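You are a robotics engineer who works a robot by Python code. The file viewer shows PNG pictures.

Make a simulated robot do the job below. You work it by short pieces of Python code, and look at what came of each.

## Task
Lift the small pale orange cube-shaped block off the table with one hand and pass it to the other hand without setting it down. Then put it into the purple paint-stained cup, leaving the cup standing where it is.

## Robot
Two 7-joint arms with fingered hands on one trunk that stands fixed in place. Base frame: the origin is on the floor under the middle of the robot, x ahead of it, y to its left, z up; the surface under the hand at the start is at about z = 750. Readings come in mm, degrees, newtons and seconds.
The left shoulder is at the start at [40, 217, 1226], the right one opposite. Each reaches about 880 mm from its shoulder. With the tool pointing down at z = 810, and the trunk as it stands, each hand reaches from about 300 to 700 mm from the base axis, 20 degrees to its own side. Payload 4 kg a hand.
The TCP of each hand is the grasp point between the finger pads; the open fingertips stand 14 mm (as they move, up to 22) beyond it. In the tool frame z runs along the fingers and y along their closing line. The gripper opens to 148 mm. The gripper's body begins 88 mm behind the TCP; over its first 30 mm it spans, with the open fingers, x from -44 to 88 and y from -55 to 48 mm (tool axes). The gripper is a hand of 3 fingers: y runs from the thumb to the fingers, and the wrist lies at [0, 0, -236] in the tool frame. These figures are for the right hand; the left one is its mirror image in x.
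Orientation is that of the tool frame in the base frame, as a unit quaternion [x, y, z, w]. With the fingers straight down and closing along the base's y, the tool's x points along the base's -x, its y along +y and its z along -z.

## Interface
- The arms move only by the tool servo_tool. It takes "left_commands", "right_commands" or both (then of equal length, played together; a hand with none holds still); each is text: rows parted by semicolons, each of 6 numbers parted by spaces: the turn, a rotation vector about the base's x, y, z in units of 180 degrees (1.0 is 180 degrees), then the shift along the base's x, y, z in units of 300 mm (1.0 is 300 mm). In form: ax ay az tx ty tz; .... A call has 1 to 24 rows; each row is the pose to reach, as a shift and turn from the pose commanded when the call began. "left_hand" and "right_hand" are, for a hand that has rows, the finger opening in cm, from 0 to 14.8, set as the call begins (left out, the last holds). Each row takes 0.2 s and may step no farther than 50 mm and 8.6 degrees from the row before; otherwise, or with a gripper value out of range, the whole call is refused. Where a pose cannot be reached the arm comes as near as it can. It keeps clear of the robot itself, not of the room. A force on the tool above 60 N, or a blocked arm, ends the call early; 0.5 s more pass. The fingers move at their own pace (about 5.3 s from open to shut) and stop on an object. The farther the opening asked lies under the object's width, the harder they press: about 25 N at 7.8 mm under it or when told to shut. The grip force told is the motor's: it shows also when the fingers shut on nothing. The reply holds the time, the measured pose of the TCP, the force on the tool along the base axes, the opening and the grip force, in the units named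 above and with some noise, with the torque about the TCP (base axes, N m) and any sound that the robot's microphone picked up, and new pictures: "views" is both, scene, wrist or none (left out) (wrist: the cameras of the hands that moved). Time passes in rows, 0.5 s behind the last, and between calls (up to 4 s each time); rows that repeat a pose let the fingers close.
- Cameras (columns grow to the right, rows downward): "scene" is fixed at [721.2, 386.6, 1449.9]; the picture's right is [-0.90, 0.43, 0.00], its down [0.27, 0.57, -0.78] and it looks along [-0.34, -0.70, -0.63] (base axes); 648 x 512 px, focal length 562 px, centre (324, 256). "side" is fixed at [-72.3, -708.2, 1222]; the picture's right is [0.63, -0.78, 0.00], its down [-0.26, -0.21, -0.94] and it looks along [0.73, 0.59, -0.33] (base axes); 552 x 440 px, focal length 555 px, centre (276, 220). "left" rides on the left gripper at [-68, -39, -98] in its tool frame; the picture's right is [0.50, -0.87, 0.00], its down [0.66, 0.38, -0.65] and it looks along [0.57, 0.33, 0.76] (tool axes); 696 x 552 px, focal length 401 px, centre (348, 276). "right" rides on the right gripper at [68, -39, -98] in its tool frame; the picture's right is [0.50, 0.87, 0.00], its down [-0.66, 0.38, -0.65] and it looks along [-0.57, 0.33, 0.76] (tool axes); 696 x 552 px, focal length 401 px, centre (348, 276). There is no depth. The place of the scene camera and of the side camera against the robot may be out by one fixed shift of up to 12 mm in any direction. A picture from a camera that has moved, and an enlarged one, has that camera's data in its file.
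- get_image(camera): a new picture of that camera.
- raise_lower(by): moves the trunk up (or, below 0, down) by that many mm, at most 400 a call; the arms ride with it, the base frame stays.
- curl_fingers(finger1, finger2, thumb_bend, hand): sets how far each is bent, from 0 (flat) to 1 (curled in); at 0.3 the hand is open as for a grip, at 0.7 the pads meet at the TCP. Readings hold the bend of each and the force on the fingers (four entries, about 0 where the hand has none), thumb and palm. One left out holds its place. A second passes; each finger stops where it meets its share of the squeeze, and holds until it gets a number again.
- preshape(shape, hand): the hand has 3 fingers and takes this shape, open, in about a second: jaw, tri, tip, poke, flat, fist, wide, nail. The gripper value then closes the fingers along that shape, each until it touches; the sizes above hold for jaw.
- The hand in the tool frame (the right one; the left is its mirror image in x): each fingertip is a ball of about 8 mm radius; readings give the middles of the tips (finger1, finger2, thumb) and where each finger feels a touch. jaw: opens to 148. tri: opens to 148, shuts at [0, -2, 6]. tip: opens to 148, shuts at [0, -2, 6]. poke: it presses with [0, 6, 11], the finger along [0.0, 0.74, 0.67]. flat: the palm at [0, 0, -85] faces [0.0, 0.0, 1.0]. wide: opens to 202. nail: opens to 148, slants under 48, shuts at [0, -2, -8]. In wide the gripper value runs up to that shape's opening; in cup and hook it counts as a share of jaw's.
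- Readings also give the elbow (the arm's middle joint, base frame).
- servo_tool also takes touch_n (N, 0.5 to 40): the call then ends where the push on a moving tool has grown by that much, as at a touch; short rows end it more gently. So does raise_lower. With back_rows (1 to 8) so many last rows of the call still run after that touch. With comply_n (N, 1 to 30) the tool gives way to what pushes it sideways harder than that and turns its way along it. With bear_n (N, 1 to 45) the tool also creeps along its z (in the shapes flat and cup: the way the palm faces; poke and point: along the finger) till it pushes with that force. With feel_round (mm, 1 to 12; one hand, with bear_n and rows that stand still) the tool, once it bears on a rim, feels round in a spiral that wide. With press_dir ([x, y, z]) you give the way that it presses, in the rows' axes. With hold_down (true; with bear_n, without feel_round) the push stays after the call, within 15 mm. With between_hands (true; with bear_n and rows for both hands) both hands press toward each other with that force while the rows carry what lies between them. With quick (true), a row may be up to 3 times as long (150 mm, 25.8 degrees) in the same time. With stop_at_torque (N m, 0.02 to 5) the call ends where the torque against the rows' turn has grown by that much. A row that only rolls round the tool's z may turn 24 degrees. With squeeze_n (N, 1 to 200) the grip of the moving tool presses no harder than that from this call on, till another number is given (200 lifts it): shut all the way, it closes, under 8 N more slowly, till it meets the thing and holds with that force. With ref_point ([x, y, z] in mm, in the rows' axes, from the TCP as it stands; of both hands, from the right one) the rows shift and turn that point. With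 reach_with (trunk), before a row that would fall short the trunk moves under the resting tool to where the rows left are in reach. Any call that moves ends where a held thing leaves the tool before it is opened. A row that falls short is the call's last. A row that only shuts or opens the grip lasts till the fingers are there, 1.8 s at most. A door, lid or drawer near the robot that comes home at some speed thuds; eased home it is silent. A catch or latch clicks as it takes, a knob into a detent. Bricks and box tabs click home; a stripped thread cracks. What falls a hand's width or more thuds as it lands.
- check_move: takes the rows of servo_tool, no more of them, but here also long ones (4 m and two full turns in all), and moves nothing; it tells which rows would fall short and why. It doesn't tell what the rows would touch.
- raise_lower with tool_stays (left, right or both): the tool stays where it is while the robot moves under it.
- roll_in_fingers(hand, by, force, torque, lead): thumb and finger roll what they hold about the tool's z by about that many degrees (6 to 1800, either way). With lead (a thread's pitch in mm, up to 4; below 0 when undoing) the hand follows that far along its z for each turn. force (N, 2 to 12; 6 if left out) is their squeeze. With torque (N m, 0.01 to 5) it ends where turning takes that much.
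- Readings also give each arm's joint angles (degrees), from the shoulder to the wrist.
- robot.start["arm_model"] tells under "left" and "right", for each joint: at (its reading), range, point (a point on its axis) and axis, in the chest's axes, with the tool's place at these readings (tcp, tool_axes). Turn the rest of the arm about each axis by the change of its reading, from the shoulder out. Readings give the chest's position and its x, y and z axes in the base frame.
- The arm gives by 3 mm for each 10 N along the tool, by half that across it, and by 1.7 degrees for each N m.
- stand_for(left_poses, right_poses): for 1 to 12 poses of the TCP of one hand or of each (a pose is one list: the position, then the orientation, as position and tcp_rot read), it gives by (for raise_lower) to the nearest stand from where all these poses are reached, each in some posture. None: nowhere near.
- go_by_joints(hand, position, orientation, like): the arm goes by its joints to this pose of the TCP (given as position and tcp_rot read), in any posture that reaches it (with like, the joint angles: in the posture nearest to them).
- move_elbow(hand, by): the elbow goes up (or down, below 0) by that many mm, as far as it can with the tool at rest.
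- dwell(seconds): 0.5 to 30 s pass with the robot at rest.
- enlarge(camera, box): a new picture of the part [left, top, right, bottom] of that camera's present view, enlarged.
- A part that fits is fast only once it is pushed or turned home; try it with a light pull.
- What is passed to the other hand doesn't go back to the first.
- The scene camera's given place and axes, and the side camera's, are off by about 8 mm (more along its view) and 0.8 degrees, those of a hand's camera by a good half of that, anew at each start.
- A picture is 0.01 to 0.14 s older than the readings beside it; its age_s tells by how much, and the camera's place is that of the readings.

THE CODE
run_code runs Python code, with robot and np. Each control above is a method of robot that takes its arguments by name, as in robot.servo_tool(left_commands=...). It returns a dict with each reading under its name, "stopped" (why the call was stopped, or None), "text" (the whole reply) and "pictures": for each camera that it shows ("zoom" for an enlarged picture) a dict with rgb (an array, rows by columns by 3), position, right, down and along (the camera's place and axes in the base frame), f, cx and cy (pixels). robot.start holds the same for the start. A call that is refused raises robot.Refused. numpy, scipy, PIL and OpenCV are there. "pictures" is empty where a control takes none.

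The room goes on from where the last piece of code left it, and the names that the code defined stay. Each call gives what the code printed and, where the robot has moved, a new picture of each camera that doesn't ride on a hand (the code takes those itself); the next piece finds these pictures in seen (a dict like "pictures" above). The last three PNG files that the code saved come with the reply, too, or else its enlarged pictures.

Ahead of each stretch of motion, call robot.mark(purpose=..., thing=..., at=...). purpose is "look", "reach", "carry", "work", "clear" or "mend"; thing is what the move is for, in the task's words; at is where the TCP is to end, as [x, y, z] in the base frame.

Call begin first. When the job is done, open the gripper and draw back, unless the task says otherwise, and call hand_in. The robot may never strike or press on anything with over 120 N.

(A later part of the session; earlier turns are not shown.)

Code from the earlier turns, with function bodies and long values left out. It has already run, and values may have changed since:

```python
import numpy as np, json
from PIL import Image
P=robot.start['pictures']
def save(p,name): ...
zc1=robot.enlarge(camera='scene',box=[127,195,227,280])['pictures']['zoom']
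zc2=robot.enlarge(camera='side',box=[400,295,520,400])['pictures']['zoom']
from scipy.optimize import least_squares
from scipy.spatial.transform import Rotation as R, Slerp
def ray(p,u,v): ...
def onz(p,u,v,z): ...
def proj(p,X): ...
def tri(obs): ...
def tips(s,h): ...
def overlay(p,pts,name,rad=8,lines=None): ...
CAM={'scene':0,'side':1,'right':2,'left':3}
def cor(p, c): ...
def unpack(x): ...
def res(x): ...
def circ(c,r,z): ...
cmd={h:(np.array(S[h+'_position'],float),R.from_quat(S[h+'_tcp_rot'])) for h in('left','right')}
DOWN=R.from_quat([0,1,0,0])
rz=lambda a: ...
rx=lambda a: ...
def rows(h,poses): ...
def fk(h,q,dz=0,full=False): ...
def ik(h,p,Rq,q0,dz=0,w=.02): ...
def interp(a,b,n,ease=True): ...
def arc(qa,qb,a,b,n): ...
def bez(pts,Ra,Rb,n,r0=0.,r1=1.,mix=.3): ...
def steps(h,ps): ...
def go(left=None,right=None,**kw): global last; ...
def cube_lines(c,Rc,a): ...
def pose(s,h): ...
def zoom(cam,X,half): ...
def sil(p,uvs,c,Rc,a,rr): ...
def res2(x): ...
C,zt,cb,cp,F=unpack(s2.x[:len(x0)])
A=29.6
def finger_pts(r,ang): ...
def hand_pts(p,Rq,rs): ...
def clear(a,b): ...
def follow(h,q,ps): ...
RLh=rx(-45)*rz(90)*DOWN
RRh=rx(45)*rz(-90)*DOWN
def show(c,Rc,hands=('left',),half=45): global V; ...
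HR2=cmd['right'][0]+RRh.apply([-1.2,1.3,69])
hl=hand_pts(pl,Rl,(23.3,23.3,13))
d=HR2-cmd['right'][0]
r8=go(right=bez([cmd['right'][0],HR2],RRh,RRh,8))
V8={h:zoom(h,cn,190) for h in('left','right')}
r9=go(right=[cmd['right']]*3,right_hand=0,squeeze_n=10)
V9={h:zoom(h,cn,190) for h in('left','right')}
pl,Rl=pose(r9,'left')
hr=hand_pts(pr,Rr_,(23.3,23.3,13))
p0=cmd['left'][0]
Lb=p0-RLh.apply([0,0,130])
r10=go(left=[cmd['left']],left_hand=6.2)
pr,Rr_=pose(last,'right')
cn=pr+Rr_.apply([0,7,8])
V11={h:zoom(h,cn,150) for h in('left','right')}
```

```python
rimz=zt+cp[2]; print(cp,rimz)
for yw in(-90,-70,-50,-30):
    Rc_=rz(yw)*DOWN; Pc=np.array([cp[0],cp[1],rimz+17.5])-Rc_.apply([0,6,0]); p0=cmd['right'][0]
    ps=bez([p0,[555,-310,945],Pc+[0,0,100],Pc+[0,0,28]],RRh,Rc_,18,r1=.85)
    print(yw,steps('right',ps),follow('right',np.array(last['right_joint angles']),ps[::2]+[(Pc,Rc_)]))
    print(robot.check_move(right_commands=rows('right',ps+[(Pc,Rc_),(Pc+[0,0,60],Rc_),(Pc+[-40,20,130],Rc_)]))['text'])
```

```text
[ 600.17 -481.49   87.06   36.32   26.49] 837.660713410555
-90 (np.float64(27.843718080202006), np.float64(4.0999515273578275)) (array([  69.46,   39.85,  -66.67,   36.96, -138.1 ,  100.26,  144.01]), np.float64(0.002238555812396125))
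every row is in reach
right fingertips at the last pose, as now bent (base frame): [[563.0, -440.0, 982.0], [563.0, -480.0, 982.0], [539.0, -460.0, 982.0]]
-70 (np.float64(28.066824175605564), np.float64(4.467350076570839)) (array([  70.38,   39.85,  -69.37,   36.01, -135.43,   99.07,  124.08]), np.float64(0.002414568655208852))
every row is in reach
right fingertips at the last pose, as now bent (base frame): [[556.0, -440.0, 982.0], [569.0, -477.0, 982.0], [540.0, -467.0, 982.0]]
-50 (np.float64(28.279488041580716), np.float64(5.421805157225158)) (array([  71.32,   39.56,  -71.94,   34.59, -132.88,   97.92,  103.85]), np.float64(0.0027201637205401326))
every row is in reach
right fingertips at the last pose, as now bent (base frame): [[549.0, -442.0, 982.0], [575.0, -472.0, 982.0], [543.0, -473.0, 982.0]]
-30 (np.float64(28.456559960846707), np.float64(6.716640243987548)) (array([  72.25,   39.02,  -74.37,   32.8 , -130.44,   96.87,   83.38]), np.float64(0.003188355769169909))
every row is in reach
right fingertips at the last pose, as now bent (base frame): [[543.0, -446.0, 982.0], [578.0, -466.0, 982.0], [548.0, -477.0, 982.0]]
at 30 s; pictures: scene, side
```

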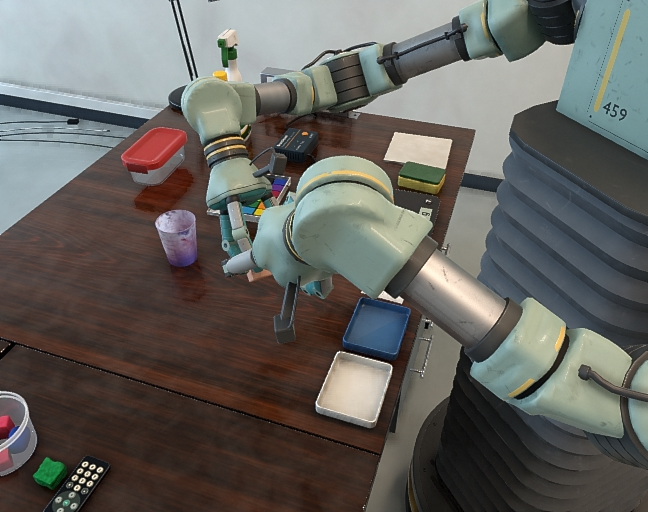

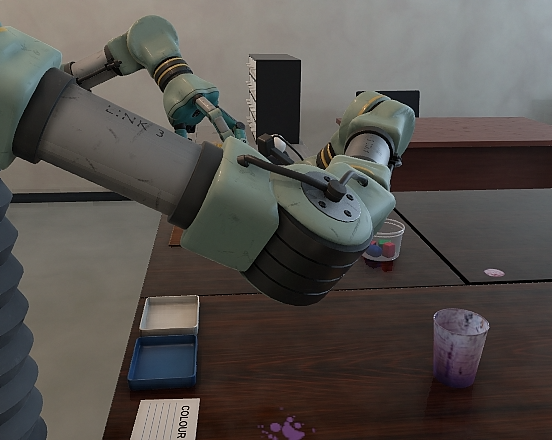

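```python
Rc_=rz(-75)*DOWN; Pc=np.array([cp[0],cp[1],rimz+17.5])-Rc_.apply([0,6,0]); p0=cmd['right'][0]
off=cmd['right'][0]-pose(last,'right')[0]; print('offset',off)
ps=bez([p0,[555,-310,945],Pc+off+[0,0,100],Pc+off+[0,0,28]],RRh,Rc_,18,r1=.85)
robot.mark(purpose='carry',thing='small pale orange cube-shaped block into the purple paint-stained cup',at=[round(float(v),1) for v in Pc])
r12=go(right=ps)
def showcup():
    global W
    pr,Rr_=pose(last,'right'); cn=pr+Rr_.apply([0,7,8]); TT=tips(last,'right'); L=cube_lines(cn,Rr_,A)+[circ(cp,cp[3],rimz)]; W={}
    for n_,f,hf in(('right','w.png',210),('side','s.png',65),('scene','t.png',50)):
        W[n_]=zoom(n_,np.array([cp[0],cp[1],rimz+10]),hf); overlay(cor(W[n_],C[CAM[n_]]),TT,f,lines=L)
showcup()
```

```text
offset [ 2.8  -1.11 -0.78]
time_s: 34.1
left_position: [547.3, -103.1, 1017.1]
left_tcp_rot: [0.654, -0.653, 0.273, 0.269]
left_wrist_force: [-0.7, -0.5, -0.9]
left_ft_torque: [-0.01, 0.02, -0.03]
left_finger_gap: 62.6
left_finger_force: 0.1
left_shape: jaw
left_bend: [0.53, 0.53, 0.53]
left_finger forces: [0.0, 0.0, 0.1, 0.0, 0.1, 0.0]
left_fingertips: [[-33.7, 20.1, 5.7], [33.9, 20.4, 6.5], [0.3, -39.2, 6.5]]
left_joint angles: [64.8, 11.9, -54.1, 83.4, -123.9, 89.4, 32.3]
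left_elbow: [375.7, 266.8, 1088.3]
right_position: [594.5, -483.0, 882.0]
right_tcp_rot: [0.61, 0.793, -0.001, -0.001]
right_wrist_force: [-0.5, 0.3, -0.9]
right_ft_torque: [0.0, -0.03, -0.01]
right_finger_gap: 23.9
right_finger_force: 10.4
right_shape: jaw
right_bend: [0.62, 0.62, 0.66]
right_finger forces: [9.1, 8.9, 0.0, 0.0, 6.8, 0.1]
right_fingertips: [[19.7, 12.0, 5.0], [-20.4, 12.5, 5.0], [-0.4, -13.2, 5.7]]
right_touch: [[14.7, 12.7, 5.2], [-15.3, 12.1, 5.1], [-0.5, -6.7, 4.8]]
right_joint angles: [72.5, 43.8, -70.8, 44.9, -136.3, 103.7, 132.1]
right_elbow: [314.9, -449.9, 1153.0]
right joints allow a turn about the tool's z of: [50.0, -310.0]
trunk travel left (down, up): [-396.0, 110.0]
chest position: [7.9, -1.1, 1225.4]
chest axes: [[1.0, 0.0, -0.0052], [0.0, 1.0, 0.0016], [0.0052, -0.0016, 1.0]]
at 34 s; pictures: scene, side, w.png, s.png, t.png
```

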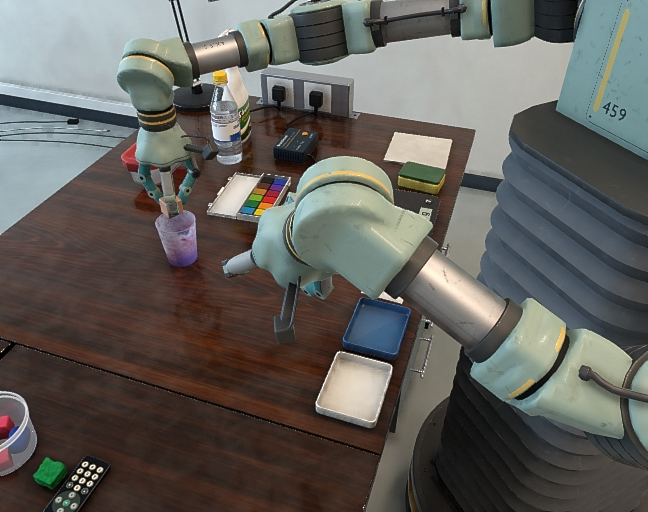

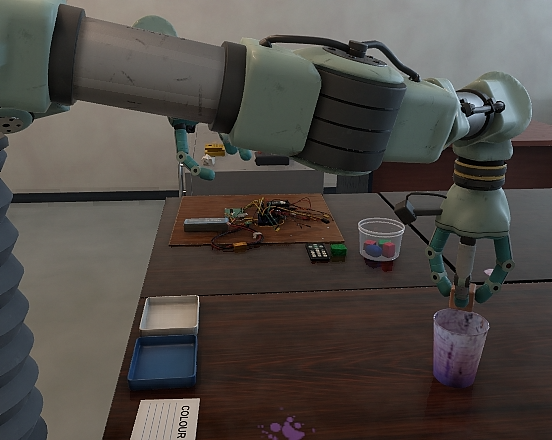

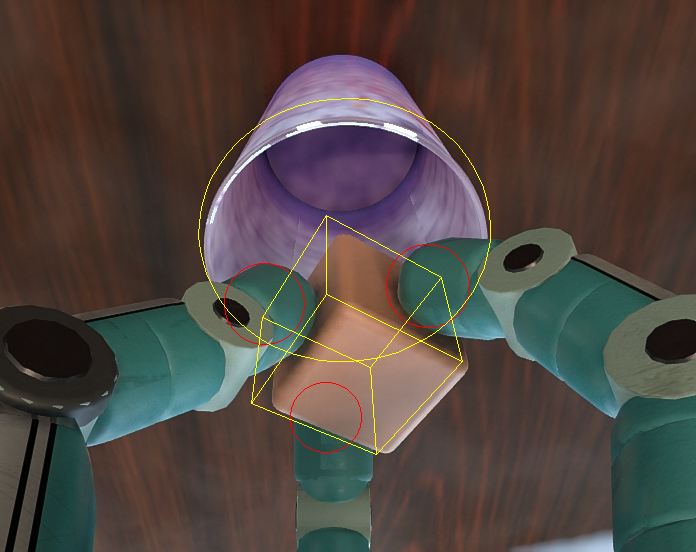

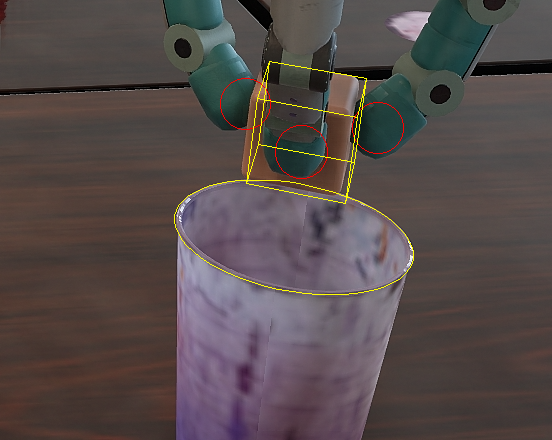

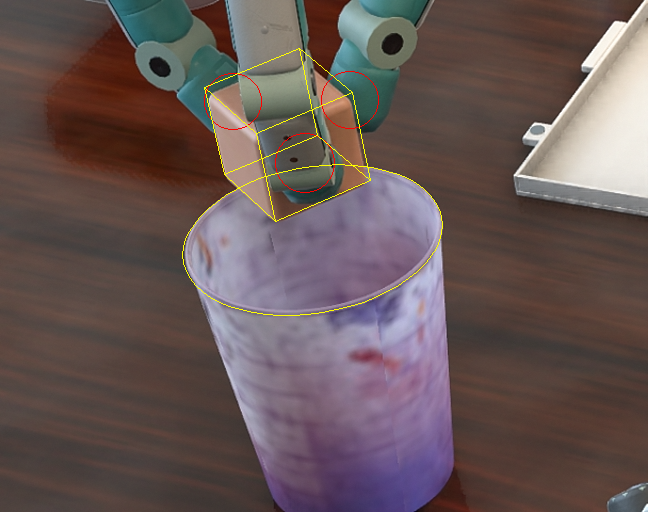

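```python
pr,Rr_=pose(last,'right'); cn=pr+Rr_.apply([0,7,8])
u1=zoom('side',cn+[0,0,-8],45); u2=zoom('scene',cn+[0,0,-8],36); u3=W['right']; u4=zoom('left',cn+[0,0,-20],70)
save(u1,'a.png'); Image.fromarray(np.hstack([u3['rgb'],u4['rgb']]).astype(np.uint8)).save('c.png'); save(u2,'b.png')
```

```text
at 34 s; pictures: a.png, c.png, b.png
```

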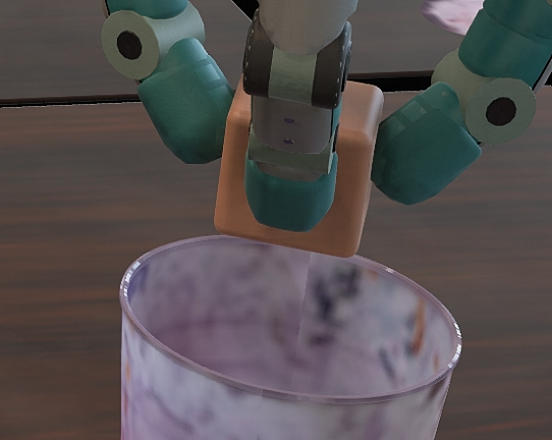

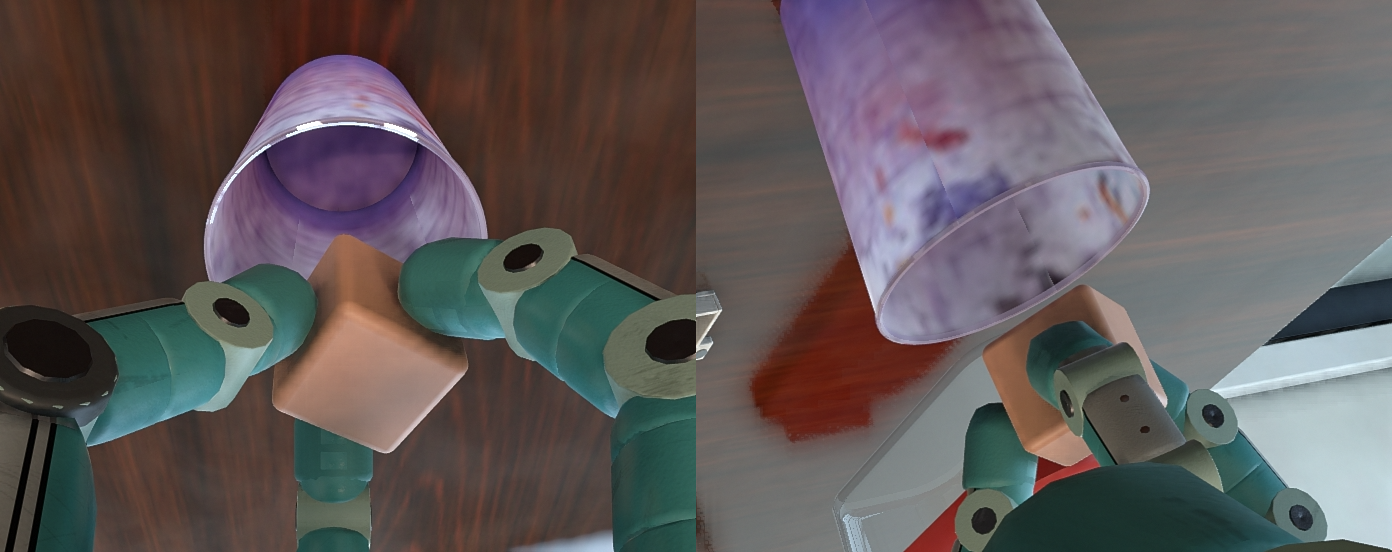

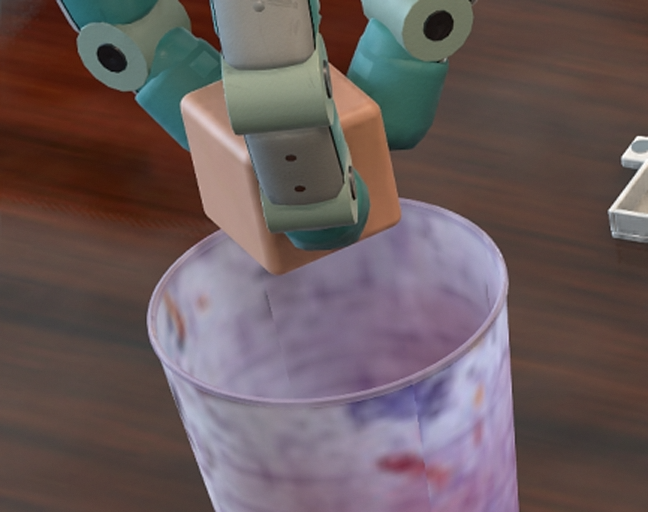

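```python
sh=lambda L:[(u-696,v) for u,v in L]
OB=[('side',u1,[(225,125),(219,180),(215,227),(250,239),(300,249),(350,257),(365,220),(384,98),(365,83),(236,92)],[(119,292),(165,244),(210,236),(400,270),(462,348),(420,393),(340,406),(230,385),(150,338)]),
    ('scene',u2,[(181,104),(192,160),(204,212),(240,245),(278,275),(310,260),(385,229),(402,215),(392,165),(380,108),(355,85),(205,86)],[(147,320),(175,262),(215,231),(440,207),(508,275),(475,345),(390,391),(300,405),(200,390)]),
    ('right',u3,[(345,234),(380,252),(320,262),(467,365),(430,408),(388,453),(330,430),(273,402),(275,378)],[(204,245),(220,190),(270,142),(345,121),(420,136),(468,180),(487,230)]),
    ('left',u4,sh([(1085,285),(1035,315),(983,353),(1003,402),(1027,453),(1066,466),(1124,309),(1145,350),(1166,398)]),sh([(877,322),(920,345),(1000,322),(1080,276),(1150,190),(1110,160),(1020,186),(925,247)]))]
def f(x):
    c=cn+x[:3]; Rq=Rr_*R.from_rotvec(np.radians(x[3:6])); m=np.array([cp[0],cp[1],rimz])+x[6:9]; rad=cp[3]+x[9]; D=x[10:].reshape(4,3)
    r=list(x[:3]/1.5)+list(x[3:6]/4)+list(x[6:9]/5)+[x[9]/1]+list(D.ravel()/4)
    for (n_,p,so,ro),d in zip(OB,D):
        q=cor(p,C[CAM[n_]]+np.r_[d,0,0,0]); r+=list(sil(q,so,c,Rq,A,2.2)/.4)
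        a=np.linspace(0,2*np.pi,721); E=proj(q,m+np.stack([rad*np.cos(a),rad*np.sin(a),0*a],1)); sc=((m-q['position'])@q['along'])/q['f']
        for uv in ro:
            i=np.argmin(np.linalg.norm(E[:-1]-uv,axis=1)); t=E[i+1]-E[i]; t/=np.linalg.norm(t); w=uv-E[i]; r.append((t[0]*w[1]-t[1]*w[0])*sc/.5)
    return r
s=least_squares(f,np.ones(22)*.01); print(s.x,s.cost)
rel=np.array([cp[0],cp[1],rimz])+s.x[6:9]-cn-s.x[:3]; print('rim - block',rel)
q=cor(u1,C[1]+np.r_[s.x[10:13],0,0,0]); TT=tips(last,'right')
for X,uv in zip(TT,[(195,164),(408,205),(292,231)]):
    o,d=ray(q,*uv); t=(X-o)@d; print('tip centre to its lowest outline',np.linalg.norm(o+d*t-X))
```

```text
[ 0.23  0.36 -0.21 -0.1   0.13  0.09 -0.45 -2.46 -0.52  0.01  1.97  1.46
  0.67 -0.08 -0.98 -0.45 -2.54 -1.64 -4.05  1.85 -0.37 -0.42] 11.966832014258989
rim - block [ -1.75  -3.11 -36.62]
tip centre to its lowest outline 10.47611048589387
tip centre to its lowest outline 10.880856708193896
tip centre to its lowest outline 8.882123998898395
at 34 s; pictures: none, as the robot has not moved
```

```python
p0=cmd['right'][0]; Pd=p0+[-1.2,-3.0,-26]
robot.mark(purpose='carry',thing='small pale orange cube-shaped block into the purple paint-stained cup',at=[round(float(v),1) for v in Pd-off])
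r13=go(right=bez([p0,Pd+[0,0,12],Pd],Rc_,Rc_,6,mix=.5),touch_n=3)
pr,Rr_=pose(last,'right'); cn=pr+Rr_.apply([0,7,8])
save(zoom('side',cn+[0,0,-8],50),'a.png'); save(zoom('scene',cn+[0,0,-8],40),'b.png')
Image.fromarray(np.hstack([zoom('right',cn,210)['rgb'],zoom('left',cn+[0,0,-10],70)['rgb']]).astype(np.uint8)).save('c.png')
```

```text
time_s: 35.9
left_position: [547.3, -103.1, 1017.1]
left_tcp_rot: [0.654, -0.653, 0.273, 0.269]
left_wrist_force: [-0.5, -0.9, 0.3]
left_ft_torque: [0.0, 0.0, -0.04]
left_finger_gap: 62.6
left_finger_force: 0.1
left_shape: jaw
left_bend: [0.53, 0.53, 0.53]
left_finger forces: [0.1, 0.1, 0.0, 0.0, 0.1, 0.0]
left_fingertips: [[-33.7, 20.1, 5.7], [33.9, 20.4, 6.5], [0.3, -39.2, 6.5]]
left_joint angles: [64.8, 11.9, -54.1, 83.4, -123.9, 89.4, 32.4]
left_elbow: [375.7, 266.8, 1088.3]
right_position: [593.2, -485.6, 857.0]
right_tcp_rot: [0.61, 0.793, -0.001, -0.001]
right_wrist_force: [0.4, 0.3, -0.1]
right_ft_torque: [0.0, -0.01, -0.02]
right_finger_gap: 23.7
right_finger_force: 10.1
right_shape: jaw
right_bend: [0.62, 0.62, 0.66]
right_finger forces: [9.4, 9.4, 0.1, 0.1, 6.1, 0.1]
right_fingertips: [[19.7, 12.0, 5.0], [-20.4, 12.5, 5.0], [-0.4, -13.2, 5.7]]
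right_touch: [[15.6, 11.6, 5.2], [-15.6, 12.0, 4.7], [-0.2, -7.9, 5.0]]
right_joint angles: [70.1, 42.4, -69.8, 41.5, -135.5, 100.3, 131.5]
right_elbow: [316.0, -444.2, 1137.7]
right joints allow a turn about the tool's z of: [50.0, -310.0]
trunk travel left (down, up): [-396.0, 110.0]
chest position: [7.9, -1.1, 1225.4]
chest axes: [[1.0, 0.0, -0.0052], [0.0, 1.0, 0.0016], [0.0052, -0.0016, 1.0]]
at 36 s; pictures: scene, side, a.png, b.png, c.png
```

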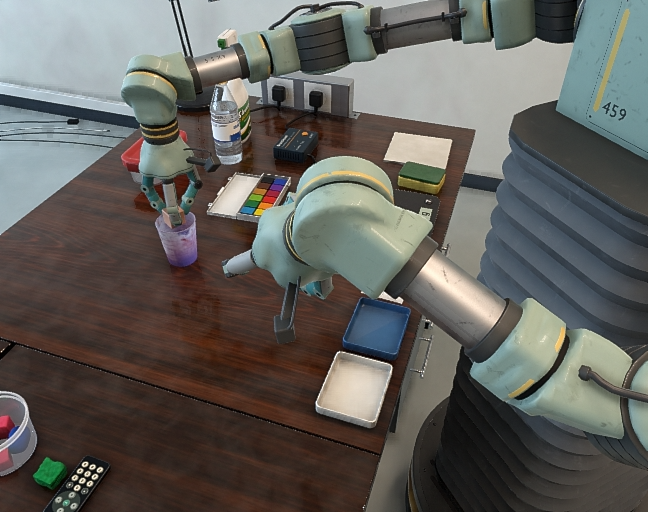

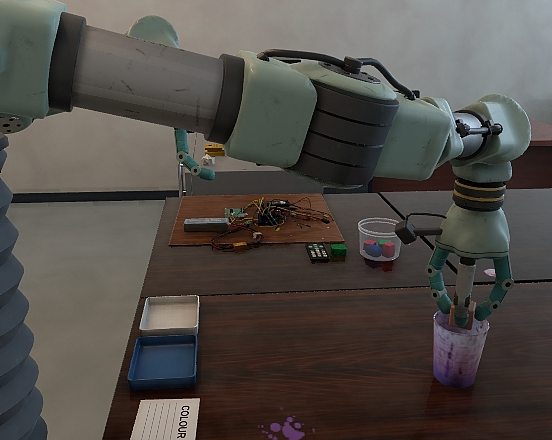

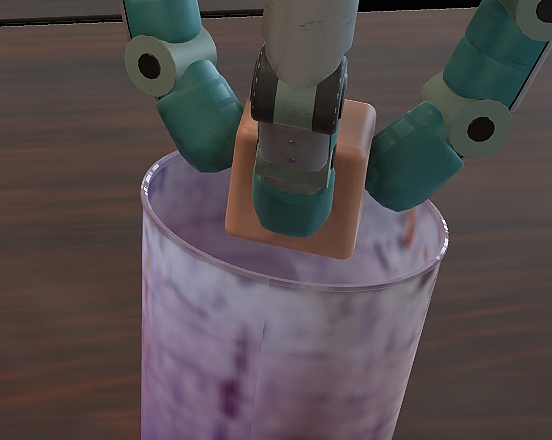

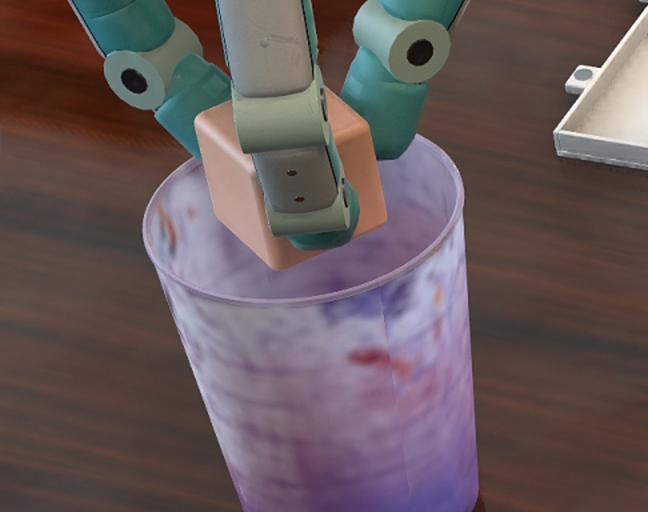

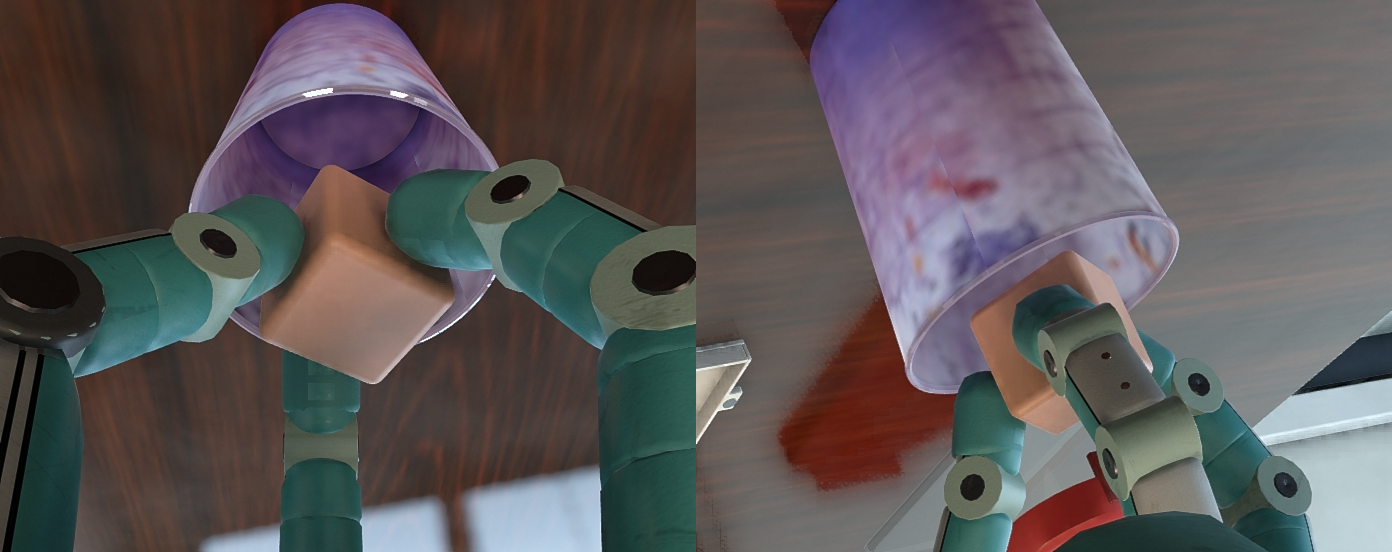

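```python
p0=cmd['right'][0]; Pb=p0+[-35,20,135]
robot.mark(purpose='clear',thing='small pale orange cube-shaped block in the purple paint-stained cup',at=[round(float(v),1) for v in Pb-off])
r14=go(right=[cmd['right']],right_hand=4.4)
save(zoom('side',np.array([cp[0],cp[1],rimz-25]),75),'a.png')
Image.fromarray(np.hstack([zoom('right',cn+[0,0,-20],210)['rgb'],zoom('left',cn+[0,0,-10],70)['rgb']]).astype(np.uint8)).save('c.png')
```

```text
time_s: 37.2
left_position: [547.3, -103.1, 1017.1]
left_tcp_rot: [0.654, -0.653, 0.273, 0.269]
left_wrist_force: [0.5, 0.0, 0.3]
left_mean force: [-0.02, 0.15, -0.13]
left_ft_torque: [-0.01, 0.01, -0.05]
left_finger_gap: 62.6
left_finger_force: 0.0
left_shape: jaw
left_bend: [0.53, 0.53, 0.53]
left_finger forces: [0.0, 0.0, 0.0, 0.0, 0.0, 0.0]
left_fingertips: [[-33.7, 20.1, 5.7], [33.9, 20.4, 6.5], [0.3, -39.2, 6.5]]
left_joint angles: [64.8, 11.9, -54.1, 83.4, -123.9, 89.4, 32.4]
left_elbow: [375.7, 266.8, 1088.3]
right_position: [593.1, -485.8, 857.2]
right_tcp_rot: [0.61, 0.793, -0.001, -0.001]
right_wrist_force: [-1.2, 0.3, 0.1]
right_mean force: [0.01, -0.09, 0.03]
right_ft_torque: [0.02, -0.02, 0.01]
right_finger_gap: 43.9
right_finger_force: 0.0
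right_shape: jaw
right_bend: [0.58, 0.58, 0.58]
right_finger forces: [0.0, 0.0, 0.1, 0.1, 0.1, 0.1]
right_fingertips: [[26.4, 15.3, 5.8], [-26.3, 15.2, 5.5], [-0.1, -29.8, 6.2]]
right_joint angles: [70.1, 42.5, -69.8, 41.5, -135.5, 100.3, 131.5]
right_elbow: [316.0, -444.2, 1137.7]
right joints allow a turn about the tool's z of: [50.0, -310.0]
trunk travel left (down, up): [-396.0, 110.0]
chest position: [7.8, -1.1, 1225.4]
chest axes: [[1.0, 0.0, -0.0052], [0.0, 1.0, 0.0016], [0.0052, -0.0016, 1.0]]
at 37 s; pictures: scene, side, a.png, c.png
```

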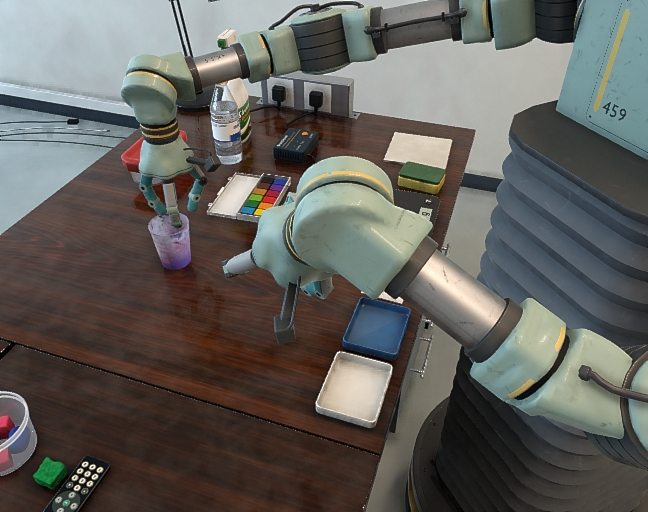

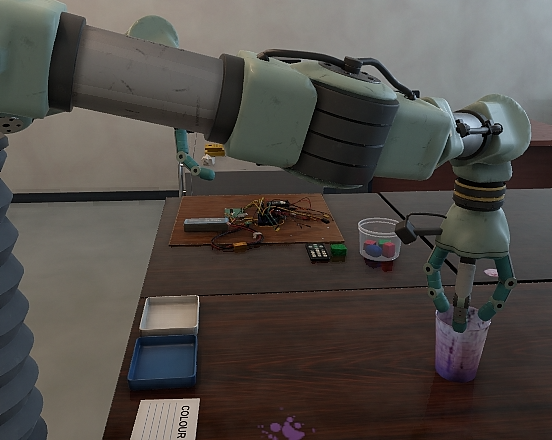

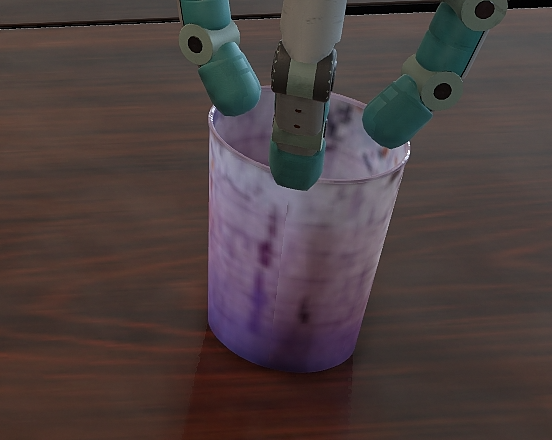

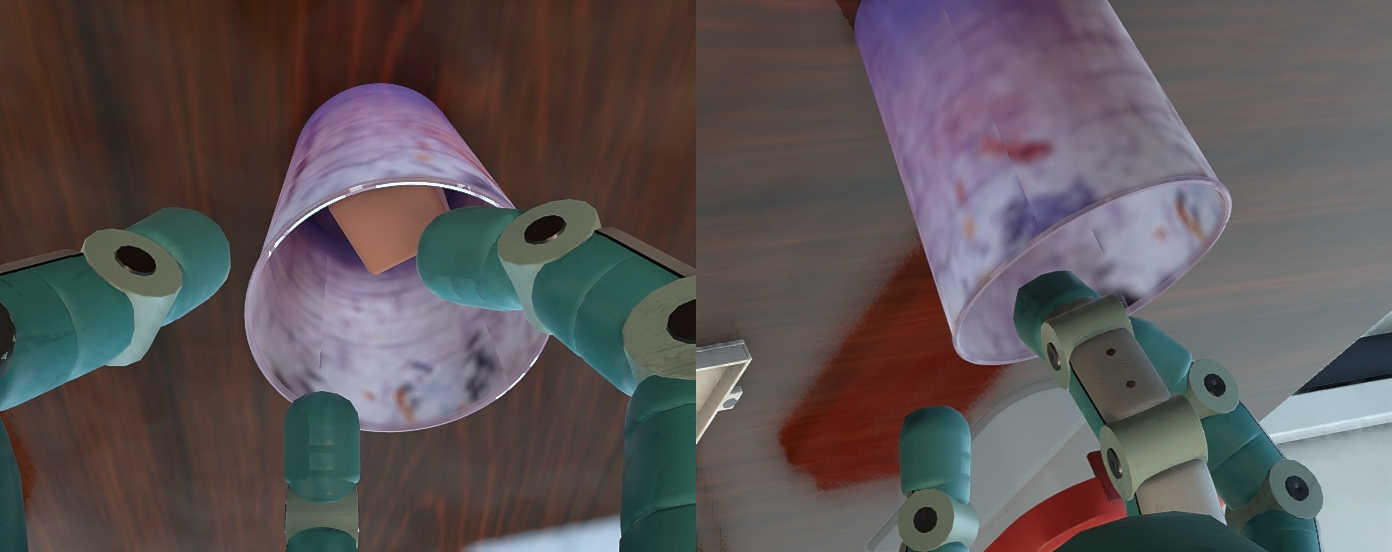

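```python
import cv2
e1=robot.enlarge(camera='scene',box=[127,195,227,280])['pictures']['zoom']
e2=robot.enlarge(camera='side',box=[400,295,520,400])['pictures']['zoom']
for n_,a,b,box,uv in(('scene',zc1,e1,(240,300,460,445),(345,432)),('side',zc2,e2,(155,230,385,400),(280,390))):
    A_=np.asarray(a['rgb']).astype(np.uint8); B_=np.asarray(b['rgb']).astype(np.uint8)
    m=cv2.matchTemplate(B_,A_[box[1]:box[3],box[0]:box[2]],cv2.TM_CCOEFF_NORMED); _,mx,_,loc=cv2.minMaxLoc(m)
    du,dv=loc[0]-box[0],loc[1]-box[1]; q=cor(a,C[CAM[n_]]); d=onz(q,uv[0]+du,uv[1]+dv,zt)-onz(q,*uv,zt); print(n_,mx,du,dv,d,np.linalg.norm(d))
Image.fromarray(np.hstack([zc1['rgb'],e1['rgb']]).astype(np.uint8)).save('a.png')
Image.fromarray(np.hstack([zc2['rgb'],e2['rgb']]).astype(np.uint8)).save('b.png')
```

```text
scene 0.9781560301780701 -40 18 [13.46  3.02  0.  ] 13.789675998091536
side 0.8864963054656982 7 -23 [13.5   2.94  0.  ] 13.815261274740731
at 37 s; pictures: a.png, b.png
```

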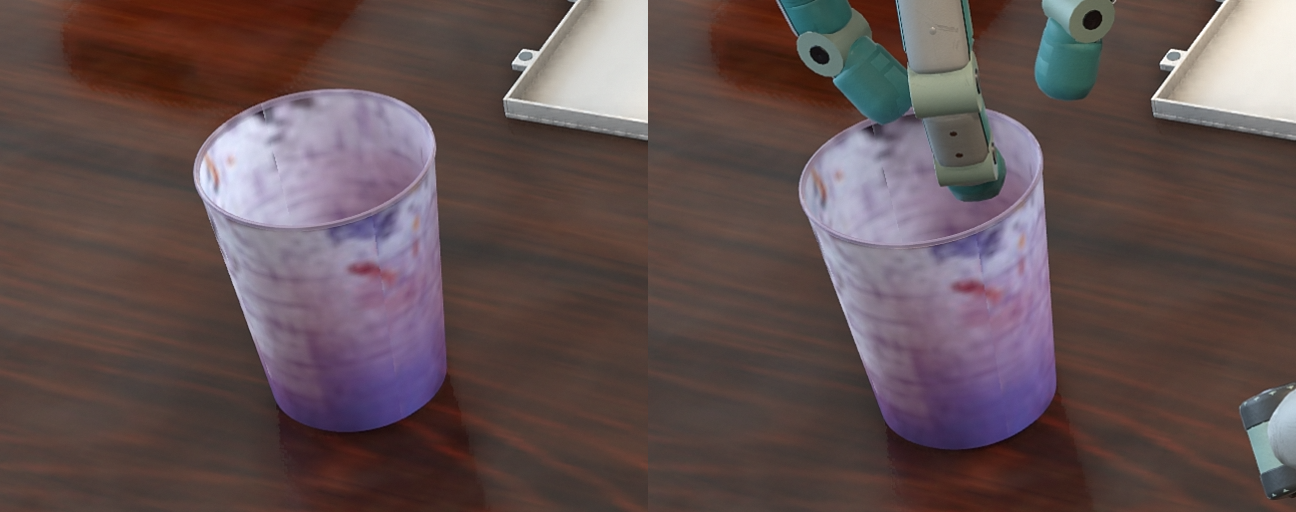

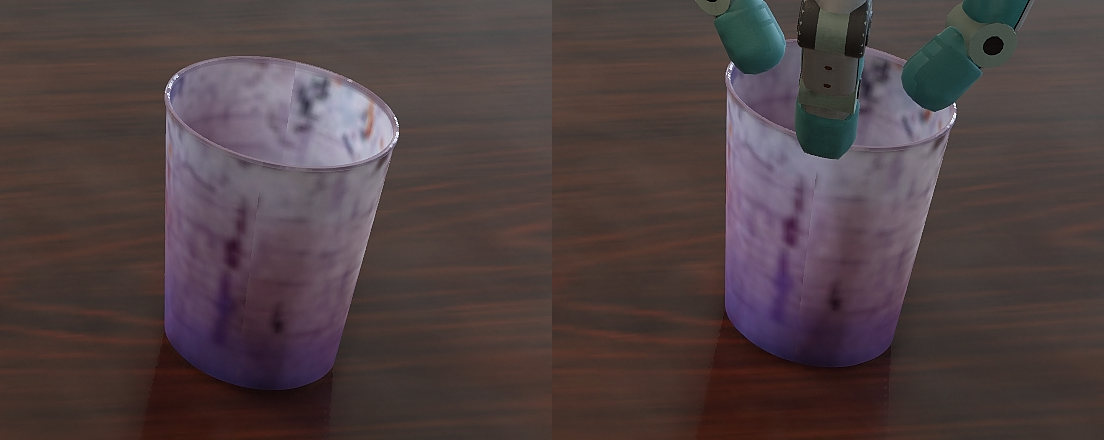

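```python
p0=cmd['right'][0]
robot.mark(purpose='clear',thing='purple paint-stained cup',at=[round(float(v),1) for v in Pb-off])
r15=go(right=bez([p0,p0+[0,0,85],Pb],Rc_,Rc_,9,mix=.5),right_hand=9)
cnow=np.array([cp[0]+13.5,cp[1]+3,rimz-30])
save(zoom('right',cnow,120),'a.png')
Image.fromarray(np.hstack([P['scene']['rgb'],robot.get_image(camera='scene')['pictures']['scene']['rgb']]).astype(np.uint8)).save('b.png')
```

```text
time_s: 39.9
left_position: [547.3, -103.2, 1017.1]
left_tcp_rot: [0.654, -0.653, 0.273, 0.269]
left_wrist_force: [0.2, 0.3, 0.0]
left_ft_torque: [-0.01, 0.04, 0.0]
left_finger_gap: 62.6
left_finger_force: 0.1
left_shape: jaw
left_bend: [0.53, 0.53, 0.53]
left_finger forces: [0.0, 0.0, 0.1, 0.1, 0.1, 0.0]
left_fingertips: [[-33.7, 20.1, 5.7], [33.9, 20.4, 6.5], [0.3, -39.2, 6.5]]
left_joint angles: [64.8, 11.9, -54.1, 83.3, -123.9, 89.4, 32.3]
left_elbow: [375.7, 266.8, 1088.3]
right_position: [560.0, -466.0, 993.7]
right_tcp_rot: [0.61, 0.793, -0.001, -0.001]
right_wrist_force: [0.3, -0.2, 0.0]
right_ft_torque: [-0.01, -0.04, 0.03]
right_finger_gap: 89.3
right_finger_force: 0.1
right_shape: jaw
right_bend: [0.46, 0.46, 0.46]
right_finger forces: [0.1, 0.1, 0.1, 0.0, 0.0, 0.0]
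right_fingertips: [[44.7, 26.7, 6.3], [-44.5, 26.0, 5.9], [-0.3, -53.7, 5.9]]
right_joint angles: [82.8, 53.9, -75.0, 67.5, -138.2, 119.5, 137.1]
right_elbow: [277.6, -495.1, 1204.7]
right joints allow a turn about the tool's z of: [50.0, -320.0]
trunk travel left (down, up): [-396.0, 110.0]
chest position: [6.3, -3.3, 1224.7]
chest axes: [[1.0, 0.0, -0.005], [0.0, 1.0, 0.0017], [0.005, -0.0017, 1.0]]
at 40 s; pictures: scene, side, a.png, b.png
```

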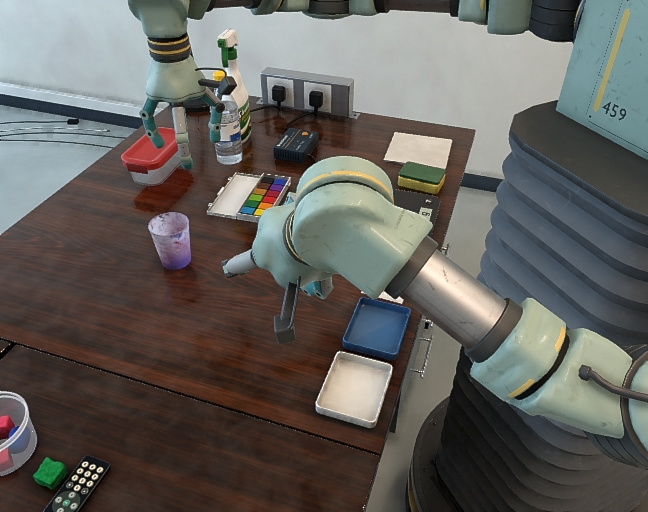

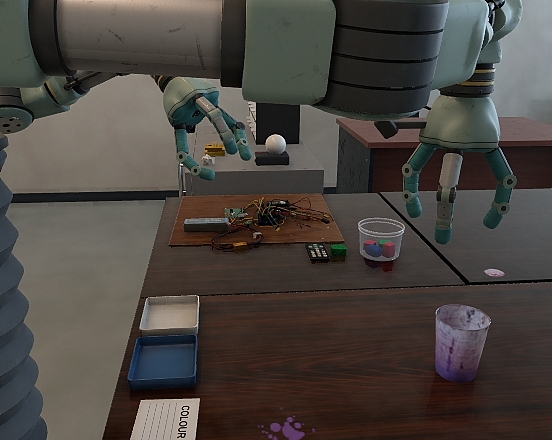

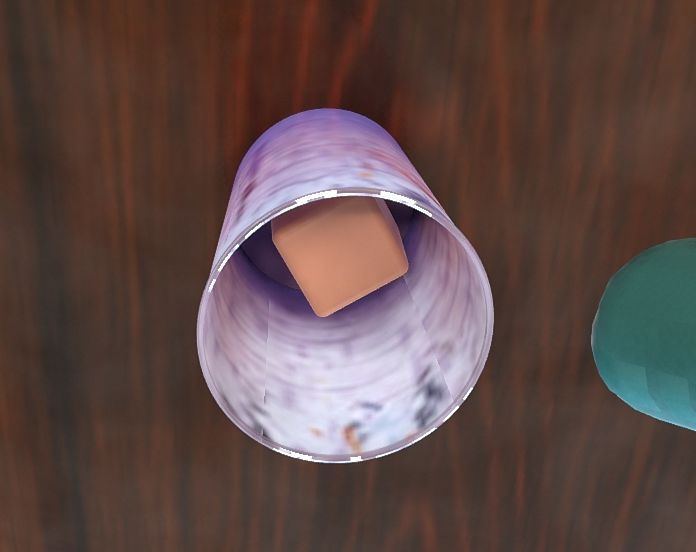

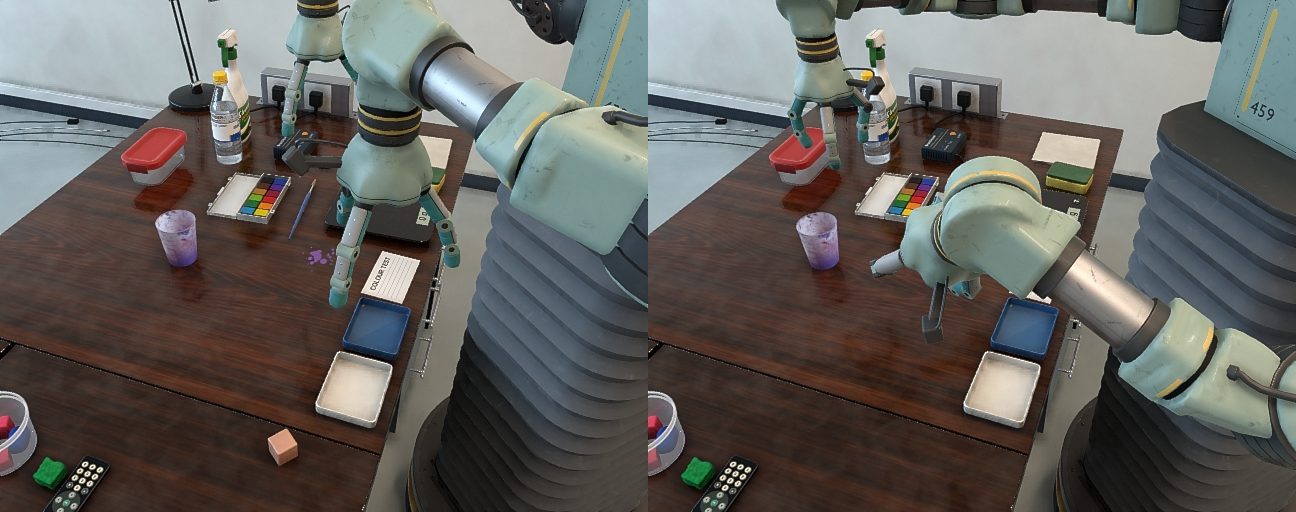

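Request:
hand_in()

```text
Handed in.
```

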